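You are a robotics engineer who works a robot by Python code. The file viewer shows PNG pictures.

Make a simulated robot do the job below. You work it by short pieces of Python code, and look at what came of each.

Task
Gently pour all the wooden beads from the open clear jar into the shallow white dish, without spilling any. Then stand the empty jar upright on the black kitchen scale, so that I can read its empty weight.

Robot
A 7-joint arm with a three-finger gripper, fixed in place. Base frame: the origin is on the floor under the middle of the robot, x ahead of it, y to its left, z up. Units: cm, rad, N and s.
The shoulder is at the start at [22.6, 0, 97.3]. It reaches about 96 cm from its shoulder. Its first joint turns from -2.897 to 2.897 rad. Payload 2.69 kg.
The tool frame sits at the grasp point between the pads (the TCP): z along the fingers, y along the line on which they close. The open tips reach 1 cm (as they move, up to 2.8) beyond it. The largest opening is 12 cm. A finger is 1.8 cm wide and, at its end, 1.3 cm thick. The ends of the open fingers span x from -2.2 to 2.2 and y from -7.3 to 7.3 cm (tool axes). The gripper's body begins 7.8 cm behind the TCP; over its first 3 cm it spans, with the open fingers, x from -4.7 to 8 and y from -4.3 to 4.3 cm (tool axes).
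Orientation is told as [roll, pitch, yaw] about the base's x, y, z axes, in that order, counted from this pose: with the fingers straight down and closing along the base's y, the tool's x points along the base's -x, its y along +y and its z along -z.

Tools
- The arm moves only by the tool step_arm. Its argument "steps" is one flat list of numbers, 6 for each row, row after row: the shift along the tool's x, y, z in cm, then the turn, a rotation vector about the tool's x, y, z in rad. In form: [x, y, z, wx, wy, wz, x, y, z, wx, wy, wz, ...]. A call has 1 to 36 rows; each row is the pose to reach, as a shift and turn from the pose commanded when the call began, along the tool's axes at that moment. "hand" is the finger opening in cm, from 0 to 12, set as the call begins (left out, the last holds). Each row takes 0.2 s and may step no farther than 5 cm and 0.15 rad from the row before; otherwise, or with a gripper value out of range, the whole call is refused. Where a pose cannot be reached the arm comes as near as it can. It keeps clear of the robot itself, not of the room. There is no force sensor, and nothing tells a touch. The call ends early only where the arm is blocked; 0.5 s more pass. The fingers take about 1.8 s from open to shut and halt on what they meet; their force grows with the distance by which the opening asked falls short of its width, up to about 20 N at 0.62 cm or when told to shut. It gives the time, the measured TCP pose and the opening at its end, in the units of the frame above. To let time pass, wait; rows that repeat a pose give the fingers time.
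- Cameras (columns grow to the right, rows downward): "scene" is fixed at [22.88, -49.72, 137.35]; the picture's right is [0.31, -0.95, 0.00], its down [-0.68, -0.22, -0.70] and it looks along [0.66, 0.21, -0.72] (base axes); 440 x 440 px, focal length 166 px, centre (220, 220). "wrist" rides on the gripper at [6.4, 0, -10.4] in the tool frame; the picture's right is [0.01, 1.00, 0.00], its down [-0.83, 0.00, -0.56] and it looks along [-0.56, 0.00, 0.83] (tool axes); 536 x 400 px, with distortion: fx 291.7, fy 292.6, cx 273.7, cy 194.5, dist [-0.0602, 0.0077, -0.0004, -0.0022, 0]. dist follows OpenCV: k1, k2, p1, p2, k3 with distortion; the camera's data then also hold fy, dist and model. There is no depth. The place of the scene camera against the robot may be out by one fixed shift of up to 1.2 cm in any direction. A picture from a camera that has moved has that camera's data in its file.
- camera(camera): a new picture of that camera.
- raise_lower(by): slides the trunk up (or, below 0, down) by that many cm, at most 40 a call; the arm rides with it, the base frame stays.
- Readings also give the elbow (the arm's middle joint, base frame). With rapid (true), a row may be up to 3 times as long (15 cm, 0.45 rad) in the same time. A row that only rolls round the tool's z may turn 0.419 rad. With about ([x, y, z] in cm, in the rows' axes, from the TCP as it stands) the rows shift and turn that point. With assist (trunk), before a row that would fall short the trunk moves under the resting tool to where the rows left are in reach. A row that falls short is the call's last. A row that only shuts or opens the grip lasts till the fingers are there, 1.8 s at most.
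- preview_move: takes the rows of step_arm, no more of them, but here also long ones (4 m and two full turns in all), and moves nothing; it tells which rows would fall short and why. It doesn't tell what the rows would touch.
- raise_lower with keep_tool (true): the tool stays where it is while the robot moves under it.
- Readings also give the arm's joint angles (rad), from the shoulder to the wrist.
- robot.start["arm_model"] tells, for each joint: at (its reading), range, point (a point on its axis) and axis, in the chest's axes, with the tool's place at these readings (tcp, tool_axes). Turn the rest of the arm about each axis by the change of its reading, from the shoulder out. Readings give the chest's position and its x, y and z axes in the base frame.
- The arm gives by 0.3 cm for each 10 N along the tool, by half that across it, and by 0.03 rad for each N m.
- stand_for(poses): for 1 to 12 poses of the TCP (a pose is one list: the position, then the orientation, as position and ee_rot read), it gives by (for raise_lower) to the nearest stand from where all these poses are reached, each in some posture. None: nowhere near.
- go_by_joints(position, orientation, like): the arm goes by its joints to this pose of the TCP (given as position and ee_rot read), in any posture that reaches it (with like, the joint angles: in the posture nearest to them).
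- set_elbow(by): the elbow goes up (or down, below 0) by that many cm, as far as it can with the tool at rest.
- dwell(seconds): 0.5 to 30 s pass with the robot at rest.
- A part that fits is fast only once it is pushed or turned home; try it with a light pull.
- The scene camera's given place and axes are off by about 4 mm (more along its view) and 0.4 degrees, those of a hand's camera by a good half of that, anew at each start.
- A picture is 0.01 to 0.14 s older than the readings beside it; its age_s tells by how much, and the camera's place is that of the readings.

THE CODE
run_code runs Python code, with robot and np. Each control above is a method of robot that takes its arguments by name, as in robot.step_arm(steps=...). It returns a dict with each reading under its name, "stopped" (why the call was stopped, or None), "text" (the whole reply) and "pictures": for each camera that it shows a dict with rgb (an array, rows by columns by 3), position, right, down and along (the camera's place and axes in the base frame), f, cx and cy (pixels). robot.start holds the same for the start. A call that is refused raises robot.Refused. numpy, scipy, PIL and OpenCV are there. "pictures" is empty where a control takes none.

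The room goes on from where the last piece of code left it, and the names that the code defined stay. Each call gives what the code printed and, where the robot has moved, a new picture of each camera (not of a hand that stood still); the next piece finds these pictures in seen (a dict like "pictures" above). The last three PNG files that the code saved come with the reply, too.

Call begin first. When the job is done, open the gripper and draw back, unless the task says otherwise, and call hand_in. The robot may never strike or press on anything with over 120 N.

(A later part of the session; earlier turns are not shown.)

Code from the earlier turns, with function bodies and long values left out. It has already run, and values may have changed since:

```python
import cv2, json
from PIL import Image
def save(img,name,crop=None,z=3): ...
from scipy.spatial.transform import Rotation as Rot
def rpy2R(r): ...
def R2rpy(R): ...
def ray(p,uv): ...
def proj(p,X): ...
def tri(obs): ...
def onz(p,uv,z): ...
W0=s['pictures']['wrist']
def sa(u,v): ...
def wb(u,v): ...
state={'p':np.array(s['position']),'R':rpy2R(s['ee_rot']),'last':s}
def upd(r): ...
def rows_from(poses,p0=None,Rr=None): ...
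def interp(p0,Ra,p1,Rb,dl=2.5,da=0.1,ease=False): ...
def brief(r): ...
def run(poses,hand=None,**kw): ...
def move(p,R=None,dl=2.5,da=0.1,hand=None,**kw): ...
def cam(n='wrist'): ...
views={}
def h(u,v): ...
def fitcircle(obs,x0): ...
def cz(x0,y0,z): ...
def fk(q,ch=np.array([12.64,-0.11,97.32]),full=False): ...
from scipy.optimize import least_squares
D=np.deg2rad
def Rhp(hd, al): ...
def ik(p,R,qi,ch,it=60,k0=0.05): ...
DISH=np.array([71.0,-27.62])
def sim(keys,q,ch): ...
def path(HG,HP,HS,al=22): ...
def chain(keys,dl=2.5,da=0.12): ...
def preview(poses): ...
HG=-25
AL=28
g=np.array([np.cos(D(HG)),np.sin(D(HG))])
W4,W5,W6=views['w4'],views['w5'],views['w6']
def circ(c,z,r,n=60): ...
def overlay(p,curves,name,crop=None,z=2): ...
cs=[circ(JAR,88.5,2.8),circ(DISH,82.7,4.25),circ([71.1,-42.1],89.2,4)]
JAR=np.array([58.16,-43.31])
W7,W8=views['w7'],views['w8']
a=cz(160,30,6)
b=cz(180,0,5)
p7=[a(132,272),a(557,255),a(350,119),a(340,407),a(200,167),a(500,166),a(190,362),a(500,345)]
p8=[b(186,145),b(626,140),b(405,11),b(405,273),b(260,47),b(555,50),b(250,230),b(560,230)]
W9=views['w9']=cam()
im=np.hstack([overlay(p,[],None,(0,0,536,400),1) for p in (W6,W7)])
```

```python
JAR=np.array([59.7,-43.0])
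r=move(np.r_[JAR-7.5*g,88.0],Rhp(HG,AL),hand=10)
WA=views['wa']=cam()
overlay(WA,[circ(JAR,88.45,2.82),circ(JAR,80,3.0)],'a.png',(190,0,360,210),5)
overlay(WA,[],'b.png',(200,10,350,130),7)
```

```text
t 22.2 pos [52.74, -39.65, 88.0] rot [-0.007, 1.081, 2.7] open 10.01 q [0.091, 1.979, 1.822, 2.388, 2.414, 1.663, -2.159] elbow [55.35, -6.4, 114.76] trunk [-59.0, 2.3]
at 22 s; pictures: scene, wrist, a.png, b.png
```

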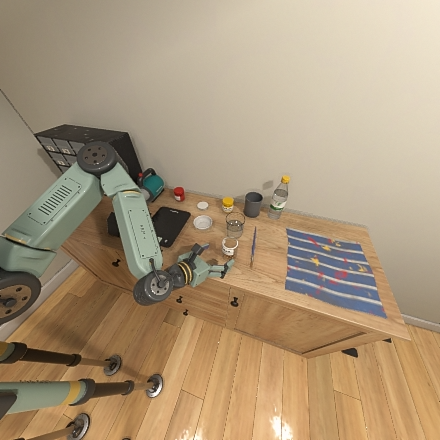

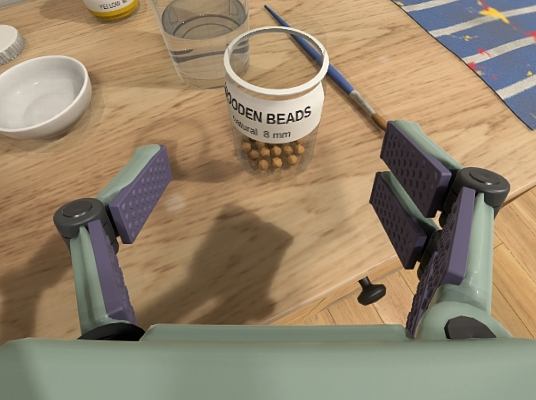

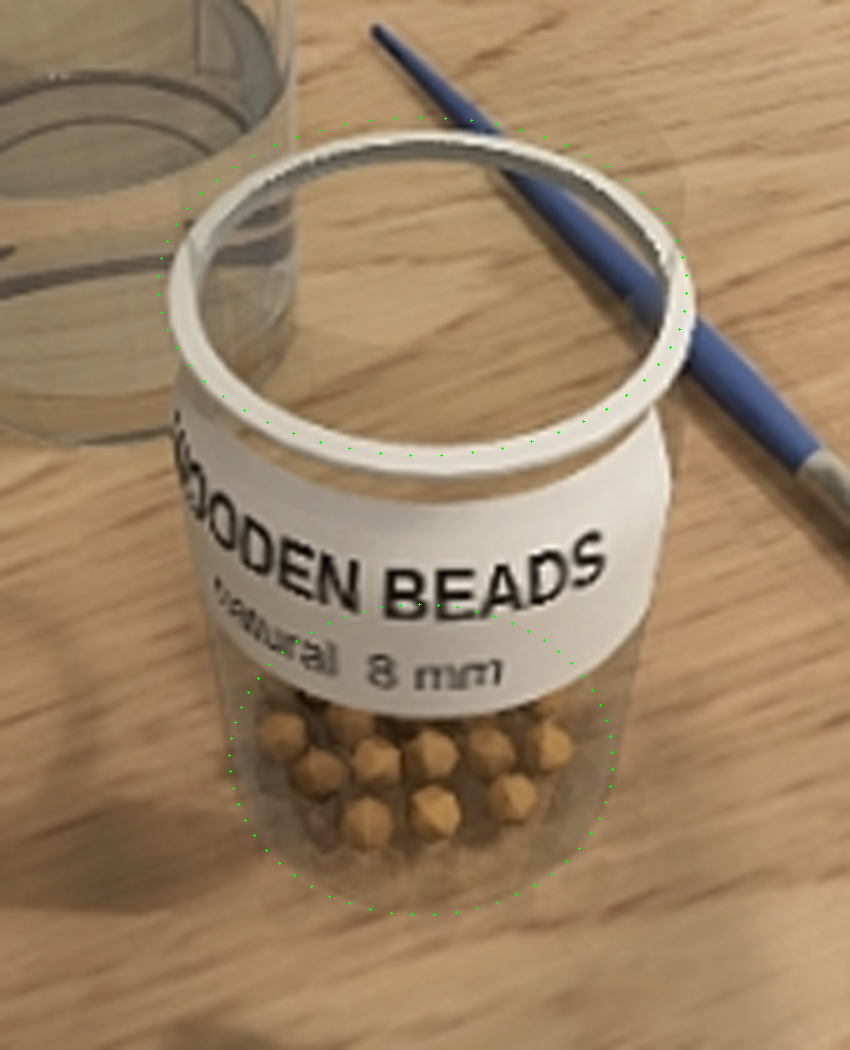

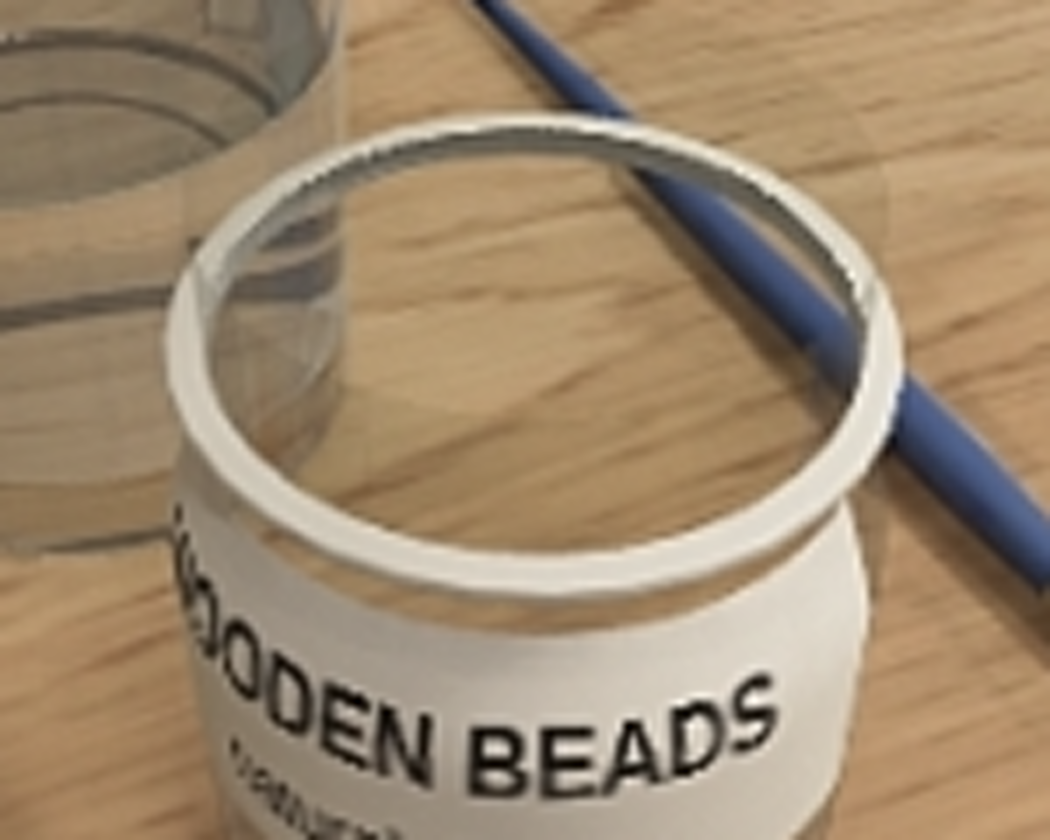

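```python
b=cz(200,10,7)
pA=[b(166,345),b(905,360),b(535,111),b(290,178),b(790,185),b(215,468),b(850,480)]
a=cz(160,30,6);b8=cz(180,0,5)
print(fitcircle([(W7,p7[:3]+p7[4:6]),(W8,p8[:3]+p8[4:6]),(WA,pA[:5])],[59,-43,88.5,2.8]))
P=np.array([onz(WA,u,88.4) for u in pA[:5]]);print(least_squares(lambda x:np.hypot(P[:,0]-x[0],P[:,1]-x[1])-x[2],[59,-43,2.8]).x)
qn=np.array(state['last']['joint angles']);ch=np.array(state['last']['chest position'])
AL=17
for HG,HP in ((-25,-160),(-30,-135),(-20,-180)):
    print(HG,HP)
    g=np.array([np.cos(D(HG)),np.sin(D(HG))]);f=np.array([np.cos(D(HP)),np.sin(D(HP))])
    keys=[('pre',np.r_[JAR-7*g,86],Rhp(HG,AL)),('grasp',np.r_[JAR,84.2],Rhp(HG,AL)),('lift',np.r_[JAR,95],Rhp(HG,AL)),
      ('tilt',[60,-30,96],Rhp(HG,70)),('yaw',[62,-28,96],Rhp(-90,70)),('yaw',[70,-26,96],Rhp(HP,75)),('over',np.r_[DISH-6*f,86.5],Rhp(HP,105)),('pour',np.r_[DISH-3.5*f,87],Rhp(HP,140)),('pour',np.r_[DISH-2*f,87],Rhp(HP,157))]
    qe=sim(keys,qn,ch)
for HS in (-20,0,20,40,60):
  for cz_ in (101.3,92):
    print('HS',HS,cz_)
    sim([('scale',[66.5,-11.4,86],Rhp(HS,AL))],np.array([-0.56,1.95,1.33,2.,1.2,1.65,-2.02]),np.array([12.64,-.11,cz_]))
```

```text
(array([ 59.62, -42.98,  88.43,   2.82]), np.float64(0.2525019872762502))
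[ 59.48 -43.02   2.8 ]
-25 -160
pre        [ 0.21  1.93  2.03  2.38  2.67  1.81 -2.28] margin 0.19 err 0.000 elbow [ 55.53 -10.09 112.42] wrist [ 32.96 -30.52  92.88]
grasp      [ 0.16  1.89  2.07  2.2   2.76  1.63 -2.21] margin 0.11 err 0.000 elbow [ 56.38  -8.62 111.06] wrist [ 39.3  -33.47  91.08]
lift       [ 0.02  1.98  1.76  2.25  2.58  1.61 -2.  ] margin 0.17 err 0.000 elbow [ 55.82  -4.13 115.08] wrist [ 39.3  -33.47 101.88]
tilt       [-0.35  1.84  1.26  2.04  1.53  1.62 -1.29] margin 0.21 err 0.000 elbow [ 56.14   8.86 111.77] wrist [ 52.7  -26.59 118.12]
yaw        [-0.46  1.64  1.17  1.91  1.34  1.58  0.07] margin 0.37 err 0.000 elbow [ 56.14  13.24 104.97] wrist [ 62.   -19.95 118.12]
yaw        [-0.26  1.75  1.32  1.34  1.18  1.86  1.59] margin 0.14 err 0.000 elbow [ 57.66   5.68 108.46] wrist [ 75.72 -23.92 118.74]
over       [-0.27  1.78  1.58  1.56  1.62  1.58  1.5 ] margin 0.25 err 0.000 elbow [ 57.55   5.96 108.76] wrist [ 70.91 -27.66 109.24]
pour       [-0.16  1.9   1.79  1.9   2.09  1.69  1.05] margin 0.27 err 0.000 elbow [ 57.12   2.2  112.03] wrist [ 57.34 -32.59 102.13]
pour       [-0.03  1.92  1.96  1.96  2.28  1.85  0.87] margin 0.16 err 0.000 elbow [ 57.03  -2.27 112.29] wrist [ 52.52 -34.35  96.2 ]
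-30 -135
pre        [ 0.12  1.92  2.02  2.43  2.77  1.74 -2.23] margin 0.09 err 0.000 elbow [ 56.39  -7.17 112.12] wrist [ 34.15 -28.23  92.88]
grasp      [ 0.09  1.88  2.06  2.24  2.84  1.56 -2.16] margin 0.02 err 0.000 elbow [ 57.02  -6.32 110.57] wrist [ 40.21 -31.73  91.08]
lift       [-0.05  1.97  1.74  2.28  2.64  1.53 -1.95] margin 0.09 err 0.000 elbow [ 56.24  -1.89 114.55] wrist [ 40.21 -31.73 101.88]
tilt       [-0.38  1.85  1.27  2.05  1.51  1.57 -1.19] margin 0.22 err 0.000 elbow [ 55.81   9.6  112.14] wrist [ 53.03 -25.96 118.12]
yaw        [-0.47  1.64  1.17  1.91  1.33  1.57  0.07] margin 0.36 err 0.000 elbow [ 56.07  13.34 105.26] wrist [ 62.   -19.95 118.12]
yaw        [-0.32  1.7   1.26  1.44  1.23  1.79  1.13] margin 0.22 err 0.000 elbow [ 57.46   8.09 107.01] wrist [ 74.31 -21.69 118.74]
over       [-0.27  1.79  1.59  1.56  1.58  1.68  1.08] margin 0.26 err 0.000 elbow [ 57.52   5.9  108.96] wrist [ 70.93 -27.69 109.24]
pour       [0.01 1.93 1.9  1.66 1.84 1.87 0.79] margin 0.14 err 0.000 elbow [ 56.73  -3.58 112.83] wrist [ 60.72 -37.9  102.13]
pour       [0.19 1.95 2.1  1.64 1.91 1.98 0.69] margin 0.02 err 0.000 elbow [ 55.55  -9.48 112.9 ] wrist [ 57.09 -41.53  96.2 ]
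-20 -180
pre        [ 0.27  1.91  2.01  2.32  2.58  1.89 -2.31] margin 0.12 err 0.000 elbow [ 55.02 -12.29 111.66] wrist [ 31.97 -32.89  92.88]
grasp      [ 0.22  1.89  2.07  2.16  2.68  1.7  -2.24] margin 0.19 err 0.000 elbow [ 55.86 -10.51 110.96] wrist [ 38.55 -35.29  91.08]
lift       [ 0.09  1.99  1.78  2.21  2.52  1.7  -2.04] margin 0.17 err 0.000 elbow [ 55.35  -6.24 115.39] wrist [ 38.55 -35.29 101.88]
tilt       [-0.33  1.83  1.26  2.04  1.54  1.66 -1.38] margin 0.20 err 0.000 elbow [ 56.37   8.12 111.6 ] wrist [ 52.43 -27.24 118.12]
yaw        [-0.46  1.63  1.17  1.91  1.34  1.58  0.07] margin 0.37 err 0.000 elbow [ 56.17  13.2  104.87] wrist [ 62.   -19.95 118.12]
yaw        [-0.2   1.78  1.38  1.28  1.17  1.92  1.95] margin 0.09 err 0.000 elbow [ 57.68   3.74 109.54] wrist [ 76.08 -26.   118.74]
over       [-0.27  1.77  1.57  1.56  1.63  1.51  1.84] margin 0.23 err 0.000 elbow [ 57.64   6.01 108.3 ] wrist [ 70.9  -27.62 109.24]
pour       [-0.32  1.83  1.71  2.04  2.26  1.5   1.31] margin 0.33 err 0.000 elbow [ 56.89   7.64 110.16] wrist [ 56.46 -27.62 102.13]
pour       [-0.24  1.85  1.87  2.16  2.59  1.66  1.09] margin 0.27 err 0.000 elbow [ 57.37   5.26 109.99] wrist [ 51.33 -27.62  96.19]
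HS -20 101.3
scale      [-1.19  1.5   1.91  2.57  2.86  1.18 -1.56] margin 0.00 err 0.469 elbow [39.25 31.86 98.11] wrist [48.09 -2.68 91.98]
HS -20 92
scale      [-1.21  1.65  1.55  2.57  2.79  1.14 -1.5 ] margin 0.00 err 0.266 elbow [38.61 32.21 94.94] wrist [49.76 -2.16 93.2 ]
HS 0 101.3
scale      [-0.6   2.    2.09  2.57  2.86  1.7  -2.29] margin 0.00 err 0.092 elbow [ 51.89  16.52 114.57] wrist [ 45.75 -11.65  92.71]
HS 0 92
scale      [-0.85  1.94  1.62  2.57  2.66  1.66 -1.97] margin 0.00 err 0.163 elbow [ 47.56  22.71 104.9 ] wrist [ 47.26 -11.62  93.51]
HS 20 101.3
scale      [-0.35  1.98  2.06  2.46  2.46  1.98 -2.49] margin 0.03 err 0.000 elbow [ 55.34   8.35 114.23] wrist [ 45.34 -19.09  92.88]
HS 20 92
scale      [-0.52  2.08  1.72  2.49  2.31  1.96 -2.28] margin 0.04 err 0.000 elbow [ 51.94  12.65 108.94] wrist [ 45.34 -19.09  92.88]
HS 40 101.3
scale      [-0.12  2.06  2.14  2.23  2.01  2.01 -2.72] margin 0.00 err 0.002 elbow [ 55.39   0.73 116.63] wrist [ 49.25 -25.86  92.89]
HS 40 92
scale      [-0.27  2.16  1.88  2.26  1.93  2.01 -2.54] margin 0.00 err 0.095 elbow [ 52.9    4.69 111.23] wrist [ 49.21 -25.88  92.25]
HS 60 101.3
scale      [ 0.04  2.09  2.25  1.97  1.66  2.01 -2.82] margin 0.00 err 0.002 elbow [ 54.91  -4.06 117.15] wrist [ 55.23 -30.89  92.89]
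HS 60 92
scale      [-0.07  2.16  2.07  2.    1.61  2.01 -2.67] margin 0.00 err 0.207 elbow [ 53.57  -1.01 110.73] wrist [ 54.98 -30.97  90.51]
at 22 s; pictures: none, as the robot has not moved
```

```python
JAR=np.array([59.55,-43.0]);HG=-20;AL=17
g=np.array([np.cos(D(HG)),np.sin(D(HG))])
r=move(np.r_[JAR-6.5*g,85.5],Rhp(HG,AL),dl=1.5,da=0.06)
WB=views['wb']=cam()
overlay(WB,[circ(JAR,88.4,2.8),circ(JAR,80,3.05),circ(DISH,82.7,4.25)],'a.png',None,2)
```

```text
t 23.4 pos [53.35, -40.99, 85.44] rot [0.014, 1.28, 2.797] open 10.01 q [0.278, 1.902, 2.037, 2.307, 2.606, 1.874, -2.32] elbow [55.1, -12.31, 111.46] trunk [-59.0, 2.3]
at 23 s; pictures: scene, wrist, a.png
```

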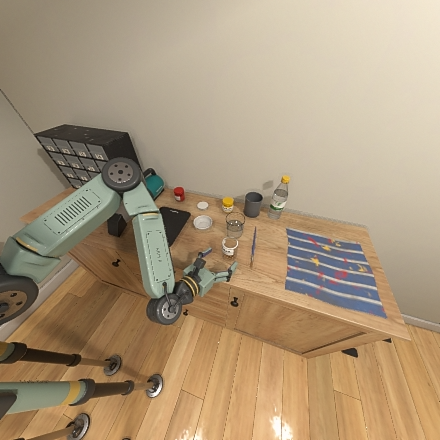

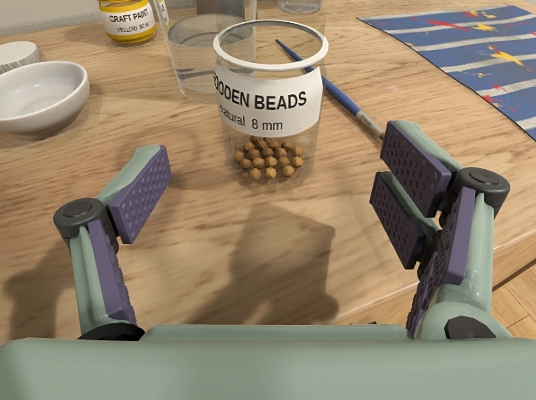

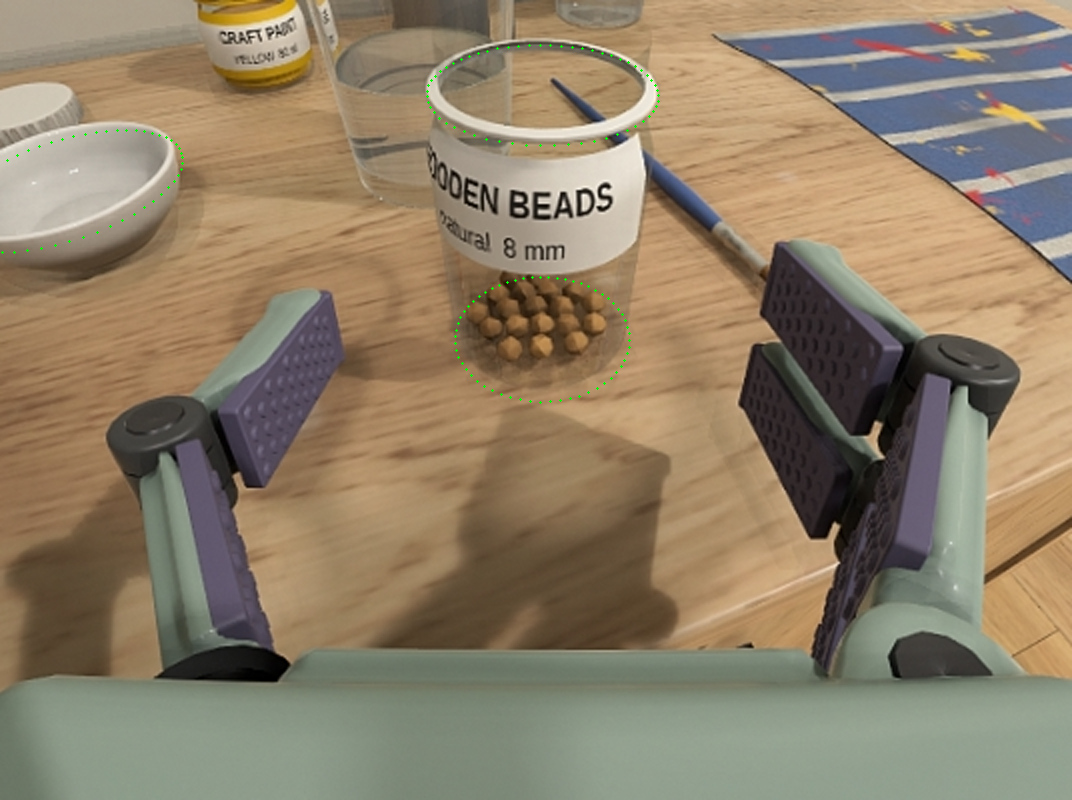

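```python
r=run(chain([(np.r_[JAR-3*g,84.4],Rhp(HG,AL)),(np.r_[JAR,84.1],Rhp(HG,AL))],dl=1.0))
WC=views['wc']=cam()
overlay(WC,[circ(JAR,88.4,2.8),circ(JAR,80,3.05)],'a.png',None,2)
save(cam('scene')['rgb'],'b.png',(160,200,280,310),8)
```

```text
t 25.4 pos [59.7, -42.91, 83.92] rot [-0.006, 1.273, 2.79] open 10.01 q [0.229, 1.897, 2.086, 2.162, 2.667, 1.7, -2.26] elbow [55.63, -10.54, 111.41] trunk [-59.0, 2.3]
at 25 s; pictures: scene, wrist, a.png, b.png
```

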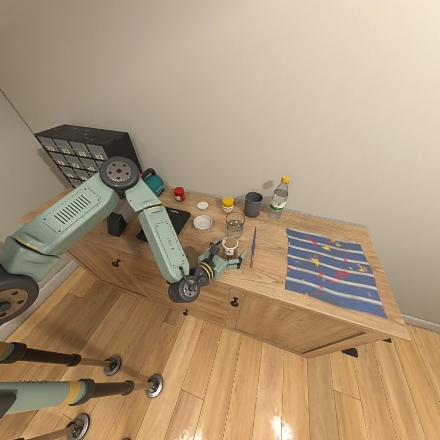

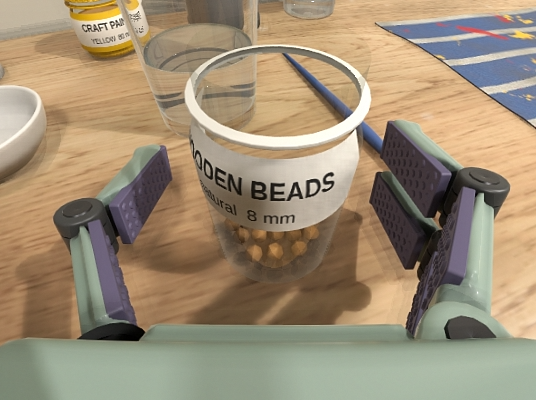

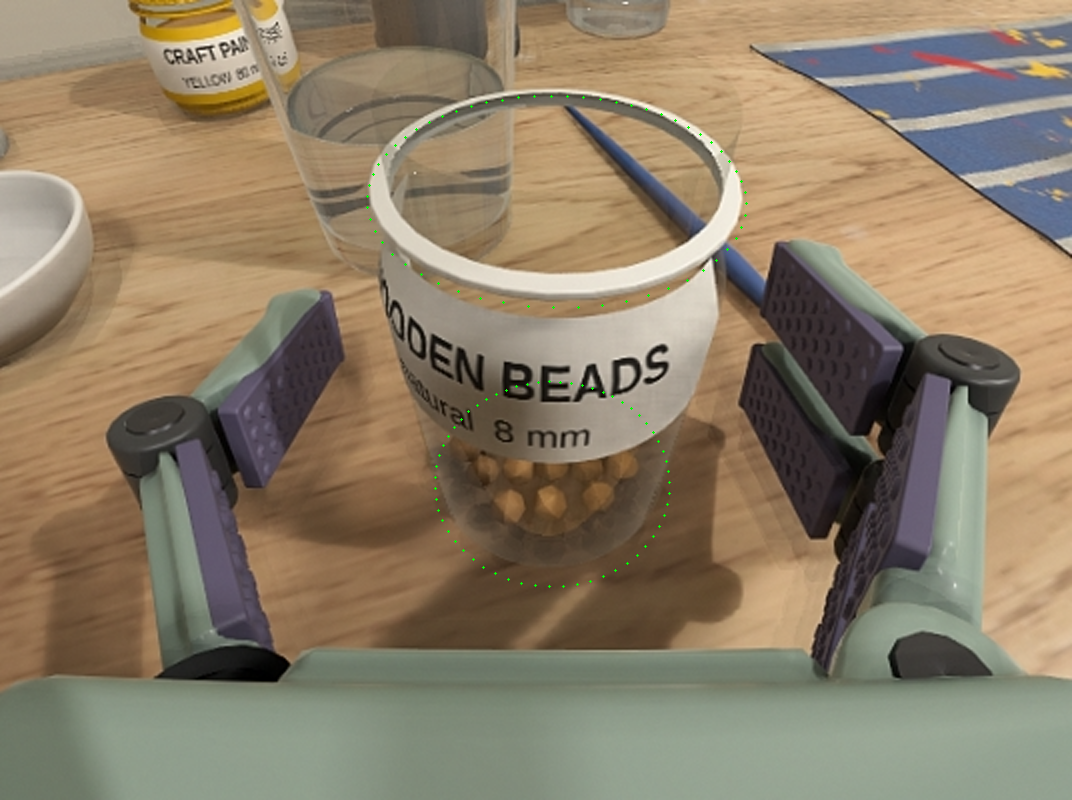

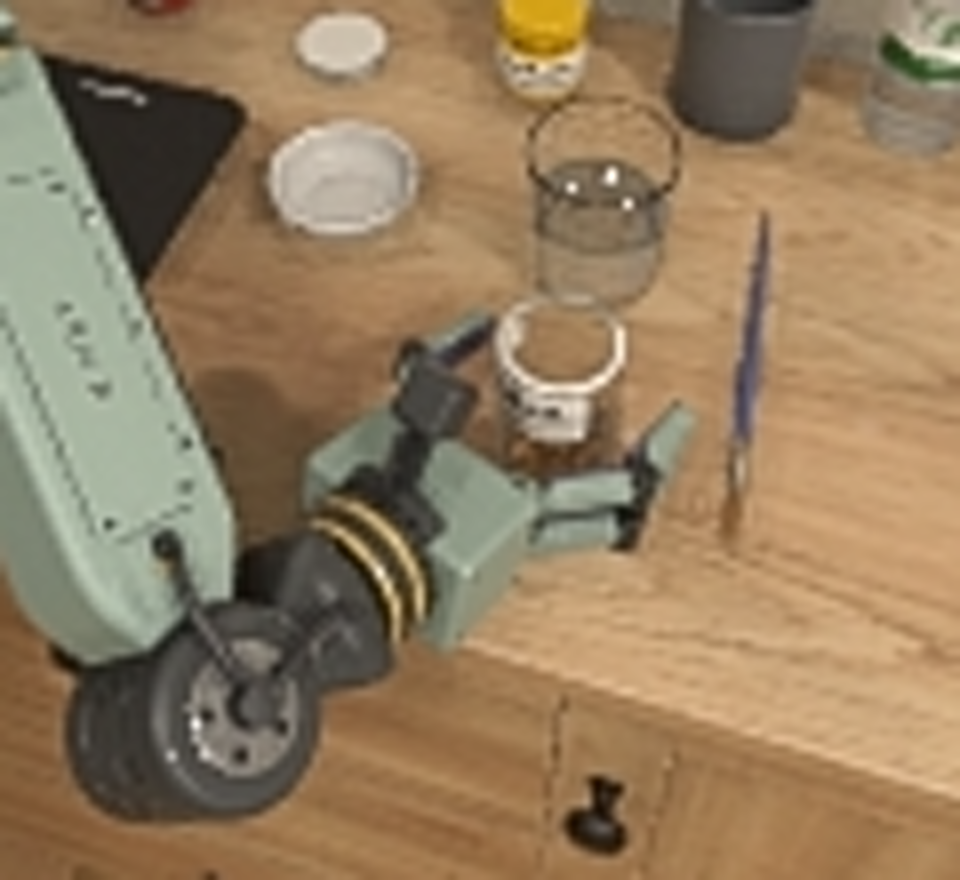

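```python
def hold(n,hand=None):
    a=dict(steps=[0.]*(6*n))
    if hand is not None:a['hand']=hand
    r=upd(robot.step_arm(**a));brief(r);return r
hold(2,7.0)
WD=cam()
hold(4,5.2)
WE=views['we']=cam()
overlay(WD,[],'a.png',None,2)
overlay(WE,[circ(JAR,88.4,2.8),circ(JAR,80,3.05)],'b.png',None,2)
```

```text
t 26.6 pos [59.69, -42.9, 83.92] rot [-0.004, 1.271, 2.791] open 7.0 q [0.229, 1.897, 2.086, 2.162, 2.667, 1.7, -2.26] elbow [55.63, -10.54, 111.41] trunk [-59.0, 2.3]  
t 28.0 pos [59.68, -42.9, 83.92] rot [-0.007, 1.27, 2.788] open 5.86 q [0.229, 1.897, 2.084, 2.162, 2.667, 1.7, -2.258] elbow [55.63, -10.54, 111.41] trunk [-59.0, 2.3]
at 28 s; pictures: scene, wrist, a.png, b.png
```

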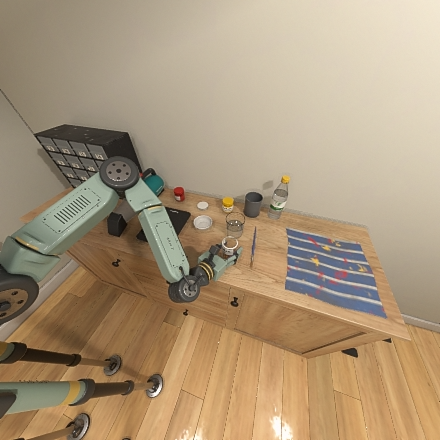

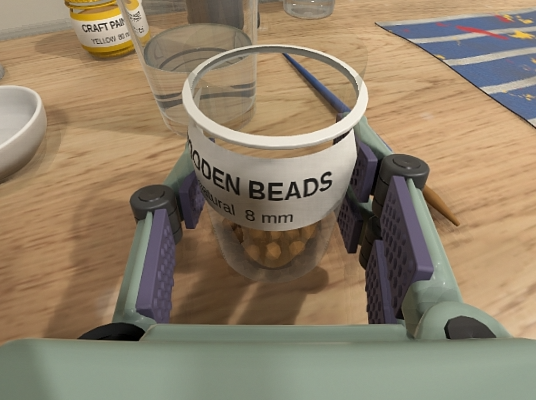

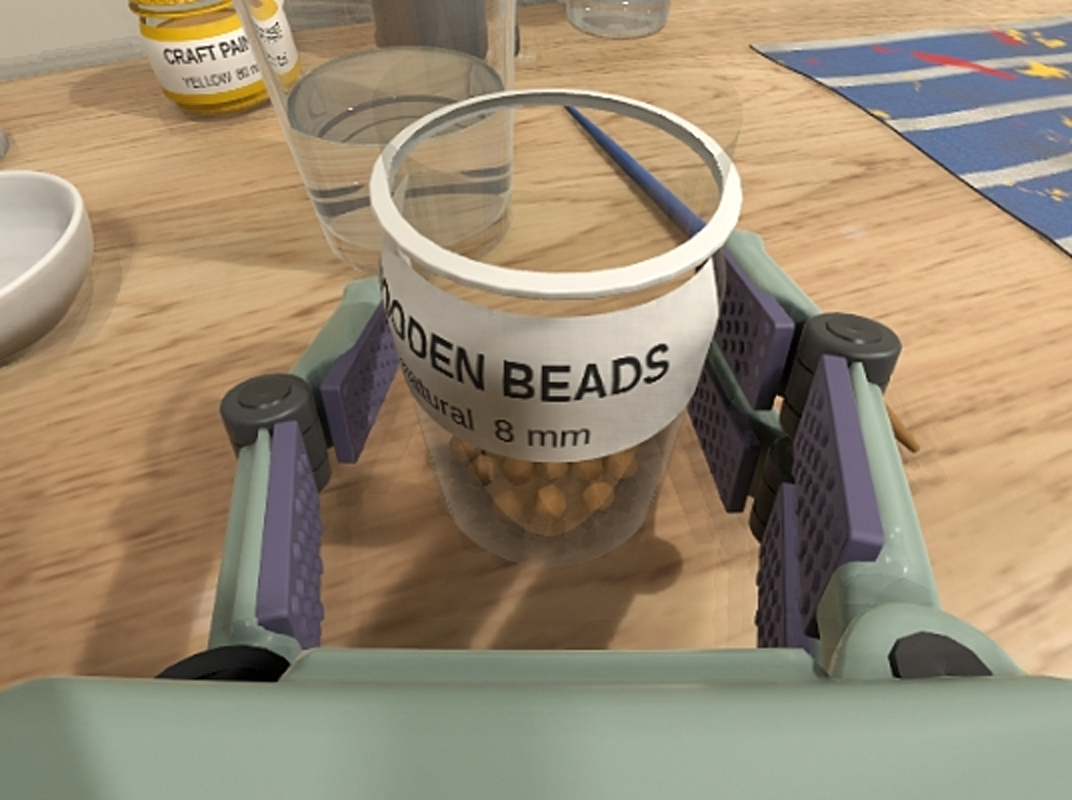

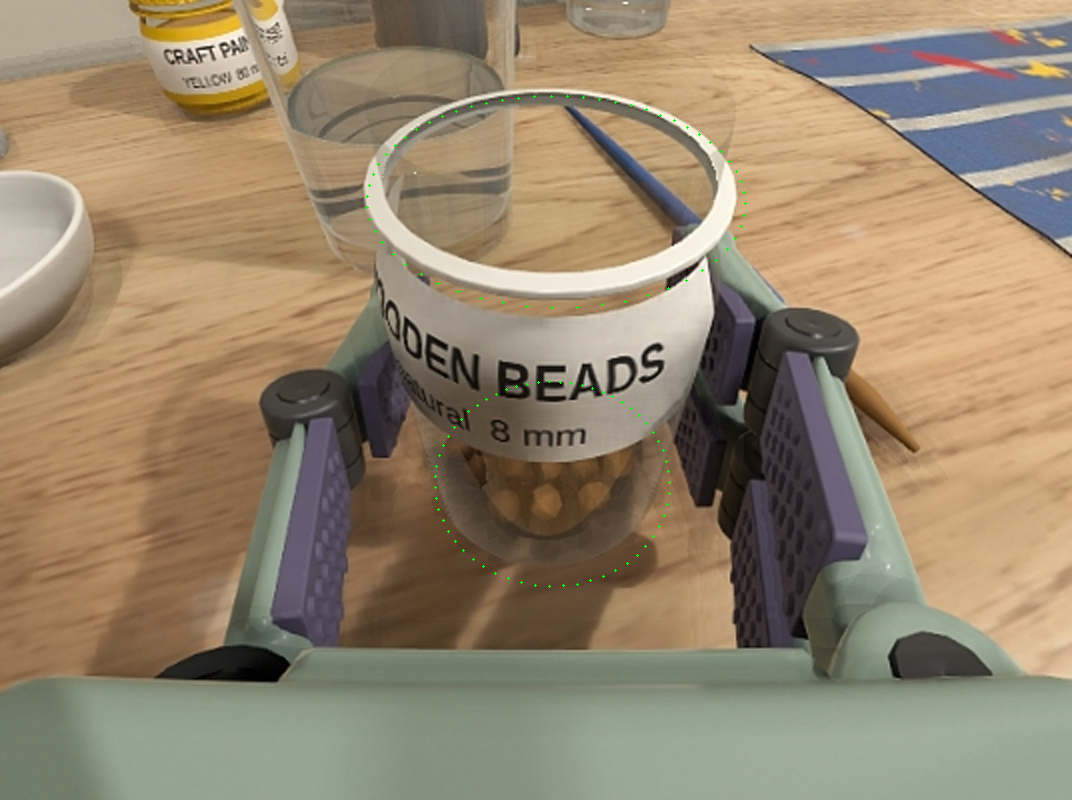

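```python
GP=state['p'].copy();GR=state['R'].copy()
print(GP,GR.T@[0,0,1])
r=run(chain([(GP+[0,0,1.5],GR)],dl=0.5)+interp(GP+[0,0,1.5],GR,GP+[-1,1,11],GR,1.5))
WF=views['wf']=cam()
im=np.hstack([overlay(p,[],None,(150,20,400,300),2) for p in (WE,WF)]);Image.fromarray(im).save('a.png')
```

```text
[ 59.68 -42.9   83.92] [ 0.96 -0.   -0.3 ]
t 30.4 pos [58.59, -41.75, 95.13] rot [-0.005, 1.27, 2.79] open 5.86 q [0.073, 2.014, 1.773, 2.255, 2.496, 1.716, -2.072] elbow [55.13, -5.8, 116.05] trunk [-59.0, 2.3]
at 30 s; pictures: scene, wrist, a.png
```

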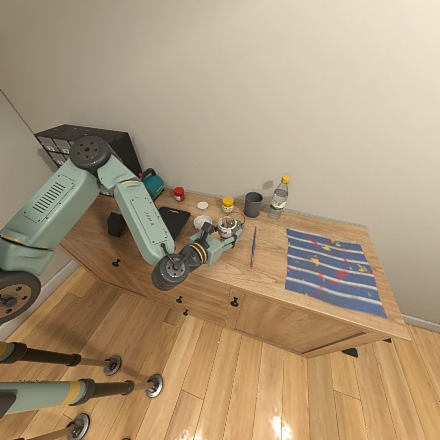

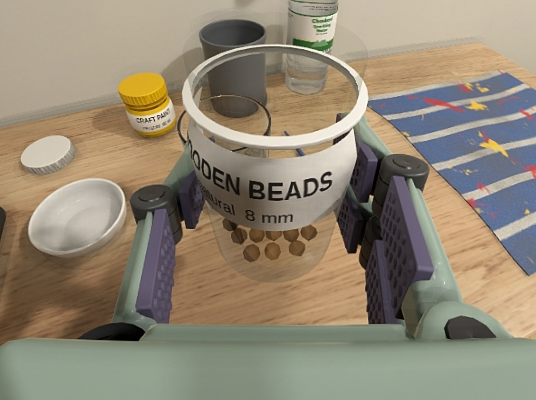

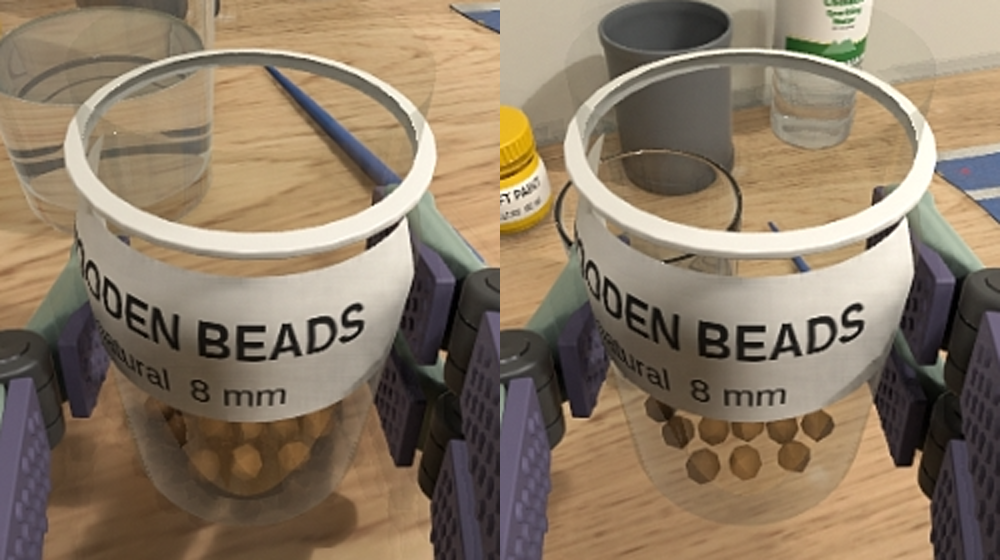

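```python
def avgcam(n=6):
    ps=[cam() for i in range(n)];p=dict(ps[-1]);p['rgb']=np.mean([q['rgb'].astype(float) for q in ps],0);return p
def enh(p,crop,z,name,sig=12,gain=4):
    x0,y0,x1,y1=crop;im=p['rgb'].astype(np.float32)
    bl=cv2.GaussianBlur(im,(0,0),sig);o=np.clip(128+(cv2.GaussianBlur(im,(0,0),0.7)-bl)*gain,0,255).astype(np.uint8)
    o=cv2.resize(o[y0:y1,x0:x1],None,fx=z,fy=z,interpolation=cv2.INTER_CUBIC);Image.fromarray(o).save(name)
enh(WF,(160,0,390,160),4,'a.png',6,5)
enh(WB,(190,0,350,90),6,'b.png',6,5)
save(WF['rgb'],'c.png',(160,0,390,160),4)
```

```text
at 30 s; pictures: a.png, b.png, c.png
```

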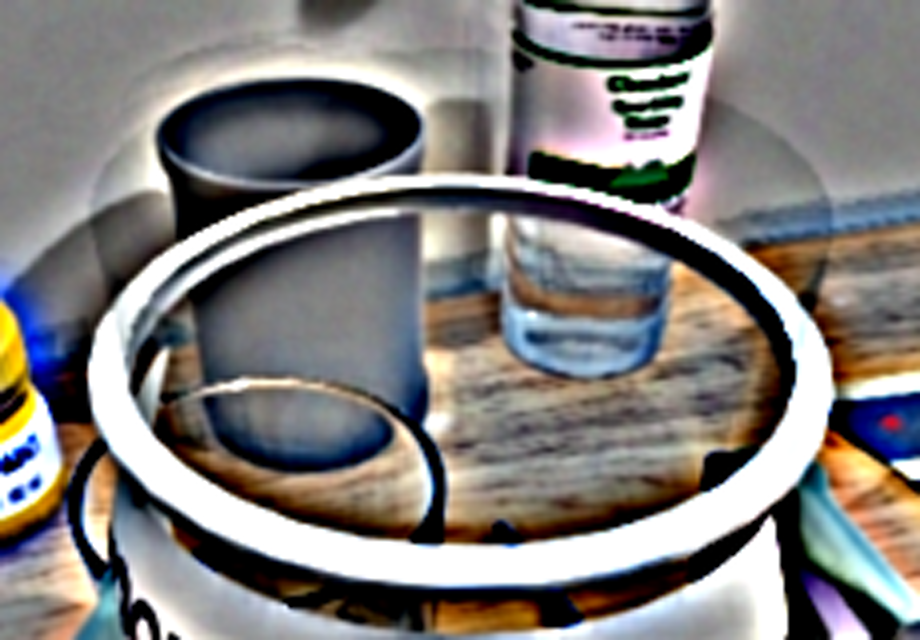

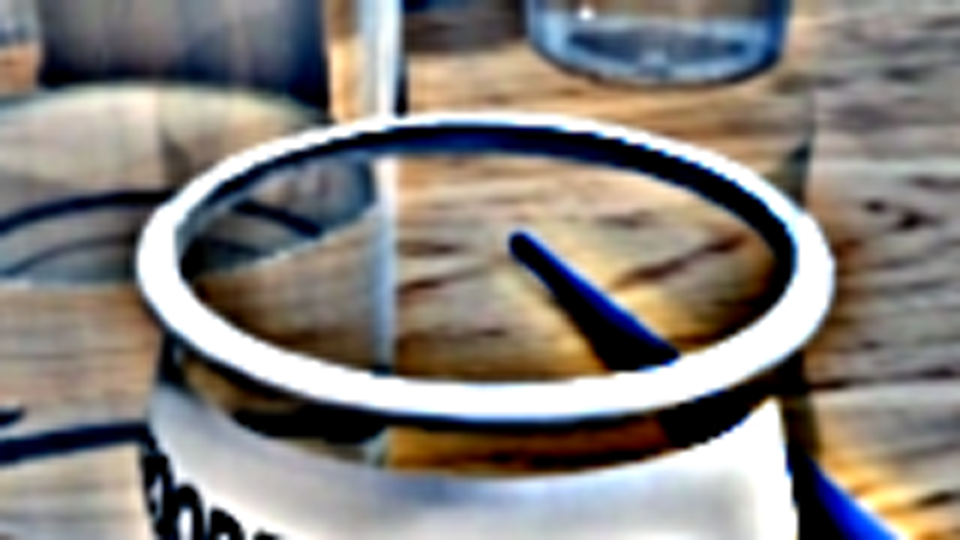

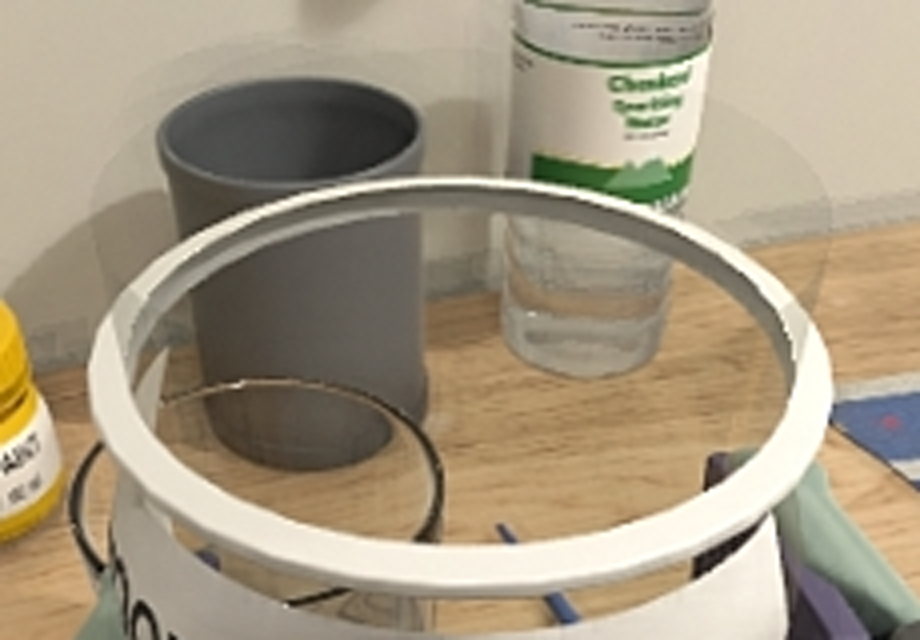

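```python
Wg=dict(WE);Wg['rgb']=WF['rgb']
c4=cz(160,0,4)
ring=[c4(89,378),c4(833,392),c4(455,176),c4(250,207),c4(690,222),c4(160,487),c4(745,510),c4(455,583)]
for z in (88.2,88.4,88.6):
    P=np.array([onz(Wg,u,z) for u in ring]);r_=least_squares(lambda x:np.hypot(P[:,0]-x[0],P[:,1]-x[1])-x[2],[59,-43,2.8]);print(z,r_.x,np.abs(r_.fun).max())
top=[c4(92,208),c4(128,122),c4(200,70),c4(720,98),c4(790,148),c4(828,212)]
for z in (89.4,89.7,90,90.3):
    P=np.array([onz(Wg,u,z) for u in top]);r_=least_squares(lambda x:np.hypot(P[:,0]-x[0],P[:,1]-x[1])-x[2],[59,-43,2.8]);print(z,r_.x,np.abs(r_.fun).max())
JC=np.array([59.72,-42.98])
overlay(Wg,[circ(JC,88.45,2.75,90),circ(JC,89.75,2.55,90),circ(JC,86.2,3.02,90),circ(JC,80.4,3.02,90)],'a.png',(160,0,390,300),3)
```

```text
88.2 [ 60.22 -43.15   2.94] 0.05407070265730063
88.4 [ 59.89 -43.03   2.82] 0.051899186377382556
88.6 [ 59.57 -42.91   2.7 ] 0.049727670506463095
89.4 [ 60.62 -43.19   2.69] 0.12261904812503754
89.7 [ 59.95 -42.95   2.48] 0.11288730183074858
90 [ 59.27 -42.71   2.27] 0.1031557457434289
90.3 [ 58.6  -42.47   2.05] 0.0934240517275029
at 30 s; pictures: a.png
```

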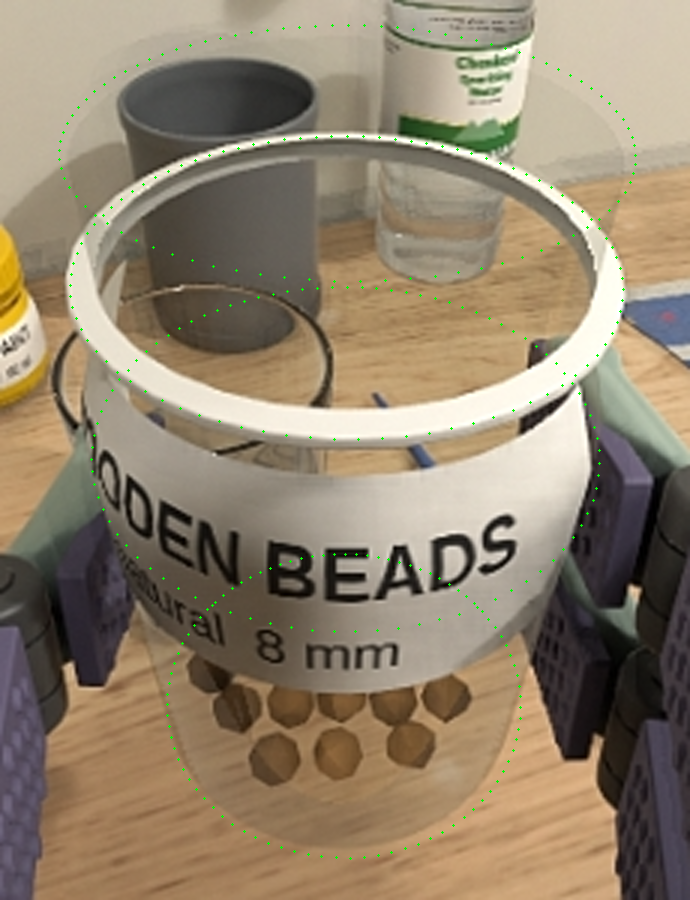

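```python
allv={'w0':W0,**{k:v for k,v in views.items() if k.startswith('w')}}
for k in ('w7','w9','we'): allv.pop(k)
sift=cv2.SIFT_create(4000,contrastThreshold=0.01)
# rectify on the table plane, then match
X0,X1,Y0,Y1,RES=49,84,-58,-18,0.06
gx,gy=np.meshgrid(np.arange(X0,X1,RES),np.arange(Y0,Y1,RES))
def rect(p,z=80):
    P=np.stack([gx.ravel(),gy.ravel(),np.full(gx.size,z)],1)
    uv=proj(p,P).astype(np.float32)
    c=(P-p['position']);dep=c@p['along'];n=np.hypot(c@p['right'],c@p['down'])/np.maximum(dep,1e-3)
    uv[(dep<1)|(n>1.3)]=-10
    u=uv[:,0].reshape(gx.shape);v=uv[:,1].reshape(gx.shape)
    im=cv2.remap(cv2.cvtColor(p['rgb'],cv2.COLOR_RGB2GRAY),u,v,cv2.INTER_CUBIC)
    m=(u>4)&(u<531)&(v>4)&(v<320)&~((u<175)&(v>140))&~((u>365)&(v>115))
    for c_,r_ in (((71,-27.6),5),((71.1,-42.1),5)): m&=np.hypot(gx-c_[0],gy-c_[1])>r_
    return im,m
RV={k:rect(p) for k,p in allv.items()}
def hp(im): 
    im=im.astype(np.float32);return cv2.GaussianBlur(im,(0,0),1.2)-cv2.GaussianBlur(im,(0,0),6)
HPs={k:hp(v[0]) for k,v in RV.items()}
matches=[];ks=list(allv);T=24;Sr=14
for i,k1 in enumerate(ks):
  for k2 in ks[i+1:]:
    n=0
    for yy in range(T+Sr,gx.shape[0]-T-Sr,36):
      for xx in range(T+Sr,gx.shape[1]-T-Sr,36):
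        if not(RV[k1][1][yy-T:yy+T,xx-T:xx+T].all() and RV[k2][1][yy-T:yy+T,xx-T:xx+T].all()):continue
        cc=cv2.matchTemplate(HPs[k2][yy-T-Sr:yy+T+Sr,xx-T-Sr:xx+T+Sr],HPs[k1][yy-T:yy+T,xx-T:xx+T],cv2.TM_CCOEFF_NORMED)
        _,mx,_,(a,b)=cv2.minMaxLoc(cc)
        if mx<0.75 or a in(0,2*Sr) or b in (0,2*Sr):continue
        da=0.5*(cc[b,a-1]-cc[b,a+1])/(cc[b,a-1]-2*mx+cc[b,a+1]);db=0.5*(cc[b-1,a]-cc[b+1,a])/(cc[b-1,a]-2*mx+cc[b+1,a])
        P1=np.array([gx[yy,xx],gy[yy,xx],80]);P2=P1+np.array([a+da-Sr,b+db-Sr,0])*RES
        matches.append((k1,k2,ray(allv[k1],proj(allv[k1],P1)[0])[1],ray(allv[k2],proj(allv[k2],P2)[0])[1]));n+=1
print(len(matches),{k:sum(k in m[:2] for m in matches) for k in ks})
def axes(p): return np.stack([p['right'],p['down'],p['along']],1)
I1=np.array([ks.index(m[0]) for m in matches]);I2=np.array([ks.index(m[1]) for m in matches])
D1=np.array([m[2] for m in matches]);D2=np.array([m[3] for m in matches])
def corr(x):
    Rs=[];Ps=[]
    for i,k in enumerate(ks):
        A=axes(allv[k]);Rs.append(A@Rot.from_rotvec(x[:3]+x[7+6*i:10+6*i]).as_matrix()@A.T);Ps.append(allv[k]['position']+A@(x[3:6]+x[10+6*i:13+6*i]))
    return np.array(Rs),np.array(Ps)
def res(x):
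    Rs,Ps=corr(x);o=[]
    for I,Dd in((I1,D1),(I2,D2)):
        d=np.einsum('nij,nj->ni',Rs[I],Dd);o.append(Ps[I]+d*((x[6]-Ps[I][:,2])/d[:,2])[:,None])
    e=(o[0]-o[1])[:,:2]/[0.04,0.08]
    pv=x[7:].reshape(-1,6)/[.002,.002,.002,.05,.05,.05]
    return np.r_[e.ravel(),x[:3]/0.005,x[3:6]/0.25,pv.ravel()]
x0=np.zeros(7+6*len(ks));x0[6]=80
r_=least_squares(res,x0,loss='soft_l1',x_scale='jac');XC=r_.x
np.set_printoptions(precision=4);print(XC[:7],np.median(np.abs(res(x0)[:2*len(matches)])),np.median(np.abs(r_.fun[:2*len(matches)])));np.set_printoptions(precision=2)
```

```text
1395 {'w0': 288, 'w1': 326, 'w2': 130, 'w3': 331, 'w4': 364, 'w5': 332, 'w6': 260, 'w8': 246, 'wa': 199, 'wb': 177, 'wc': 104, 'wf': 33}
[-0.0012  0.0069 -0.0006 -0.0947  0.0815 -0.2516 80.0726] 2.6162085427126947 0.20615947453022088
at 30 s; pictures: none, as the robot has not moved
```

```python
def fix(p,key=None):
    x=XC;rv=x[:3].copy();dp=x[3:6].copy()
    if key in ks:
        i=ks.index(key);rv+=x[7+6*i:10+6*i];dp+=x[10+6*i:13+6*i]
    A=axes(p);B=A@Rot.from_rotvec(rv).as_matrix();q=dict(p)
    q['right'],q['down'],q['along']=B.T;q['position']=p['position']+A@dp;return q
FV={k:fix(p,k) for k,p in allv.items()}
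def dishcrop(p,curves,size=420,c=None,half=5.5):
    c=np.r_[DISH,82] if c is None else c
    u=proj(p,c)[0];d=np.linalg.norm(c-p['position']);hw=half/d*292*1.15
    z=size/(2*hw);Mx=np.array([[z,0,size/2-z*u[0]],[0,z,size/2-z*u[1]]])
    img=cv2.warpAffine(p['rgb'],Mx,(size,size),flags=cv2.INTER_CUBIC)
    for cc in curves:
        for v in proj(p,cc)@Mx[:,:2].T+Mx[:,2]: cv2.circle(img,(int(round(v[0])),int(round(v[1]))),1,(0,200,0),-1)
    return img
print('dish',fitcircle([(FV['w3'],[h(455,487),h(623,487),h(539,405),h(539,569)]),(FV['w1'],[h(670,543),h(776,533),h(715,576)]),(FV['w0'],[wb(490,438),wb(629,437),wb(560,484)]),(FV['w6'],[h(22,213),h(130,136),h(60,157),h(185,160)]),(FV['wb'],[h(120,122),h(40,133),h(172,138)]),(FV['w5'],[h(141,290),h(195,241),h(165,345)])],[71,-27.6,82.5,4.1]))
print('ring old',fitcircle([(FV['w7'] if 'w7' in FV else fix(W7,'w6'),p7[:3]+p7[4:6]),(FV['w8'],p8[:3]+p8[4:6]),(FV['wa'],pA[:5]),(FV['wb'],[h(427,92),h(658,95),h(543,40)]),(FV['wc'],[h(370,185),h(742,196),h(555,90)])],[59,-43,88.5,2.8]))
cs=[circ(DISH,82.85,4.2),circ(DISH,80.5,2.2,30)]
im=np.vstack([np.hstack([dishcrop(FV[k],cs) for k in row]) for row in (('w3','w4','w5'),('w8','wb','wf'))]);Image.fromarray(im).save('a.png')
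```

```text
dish (array([ 71.02, -27.41,  83.03,   4.24]), np.float64(0.16573399488011464))
ring old (array([ 59.5 , -42.97,  88.54,   2.83]), np.float64(0.12133667566291306))
at 30 s; pictures: a.png
```

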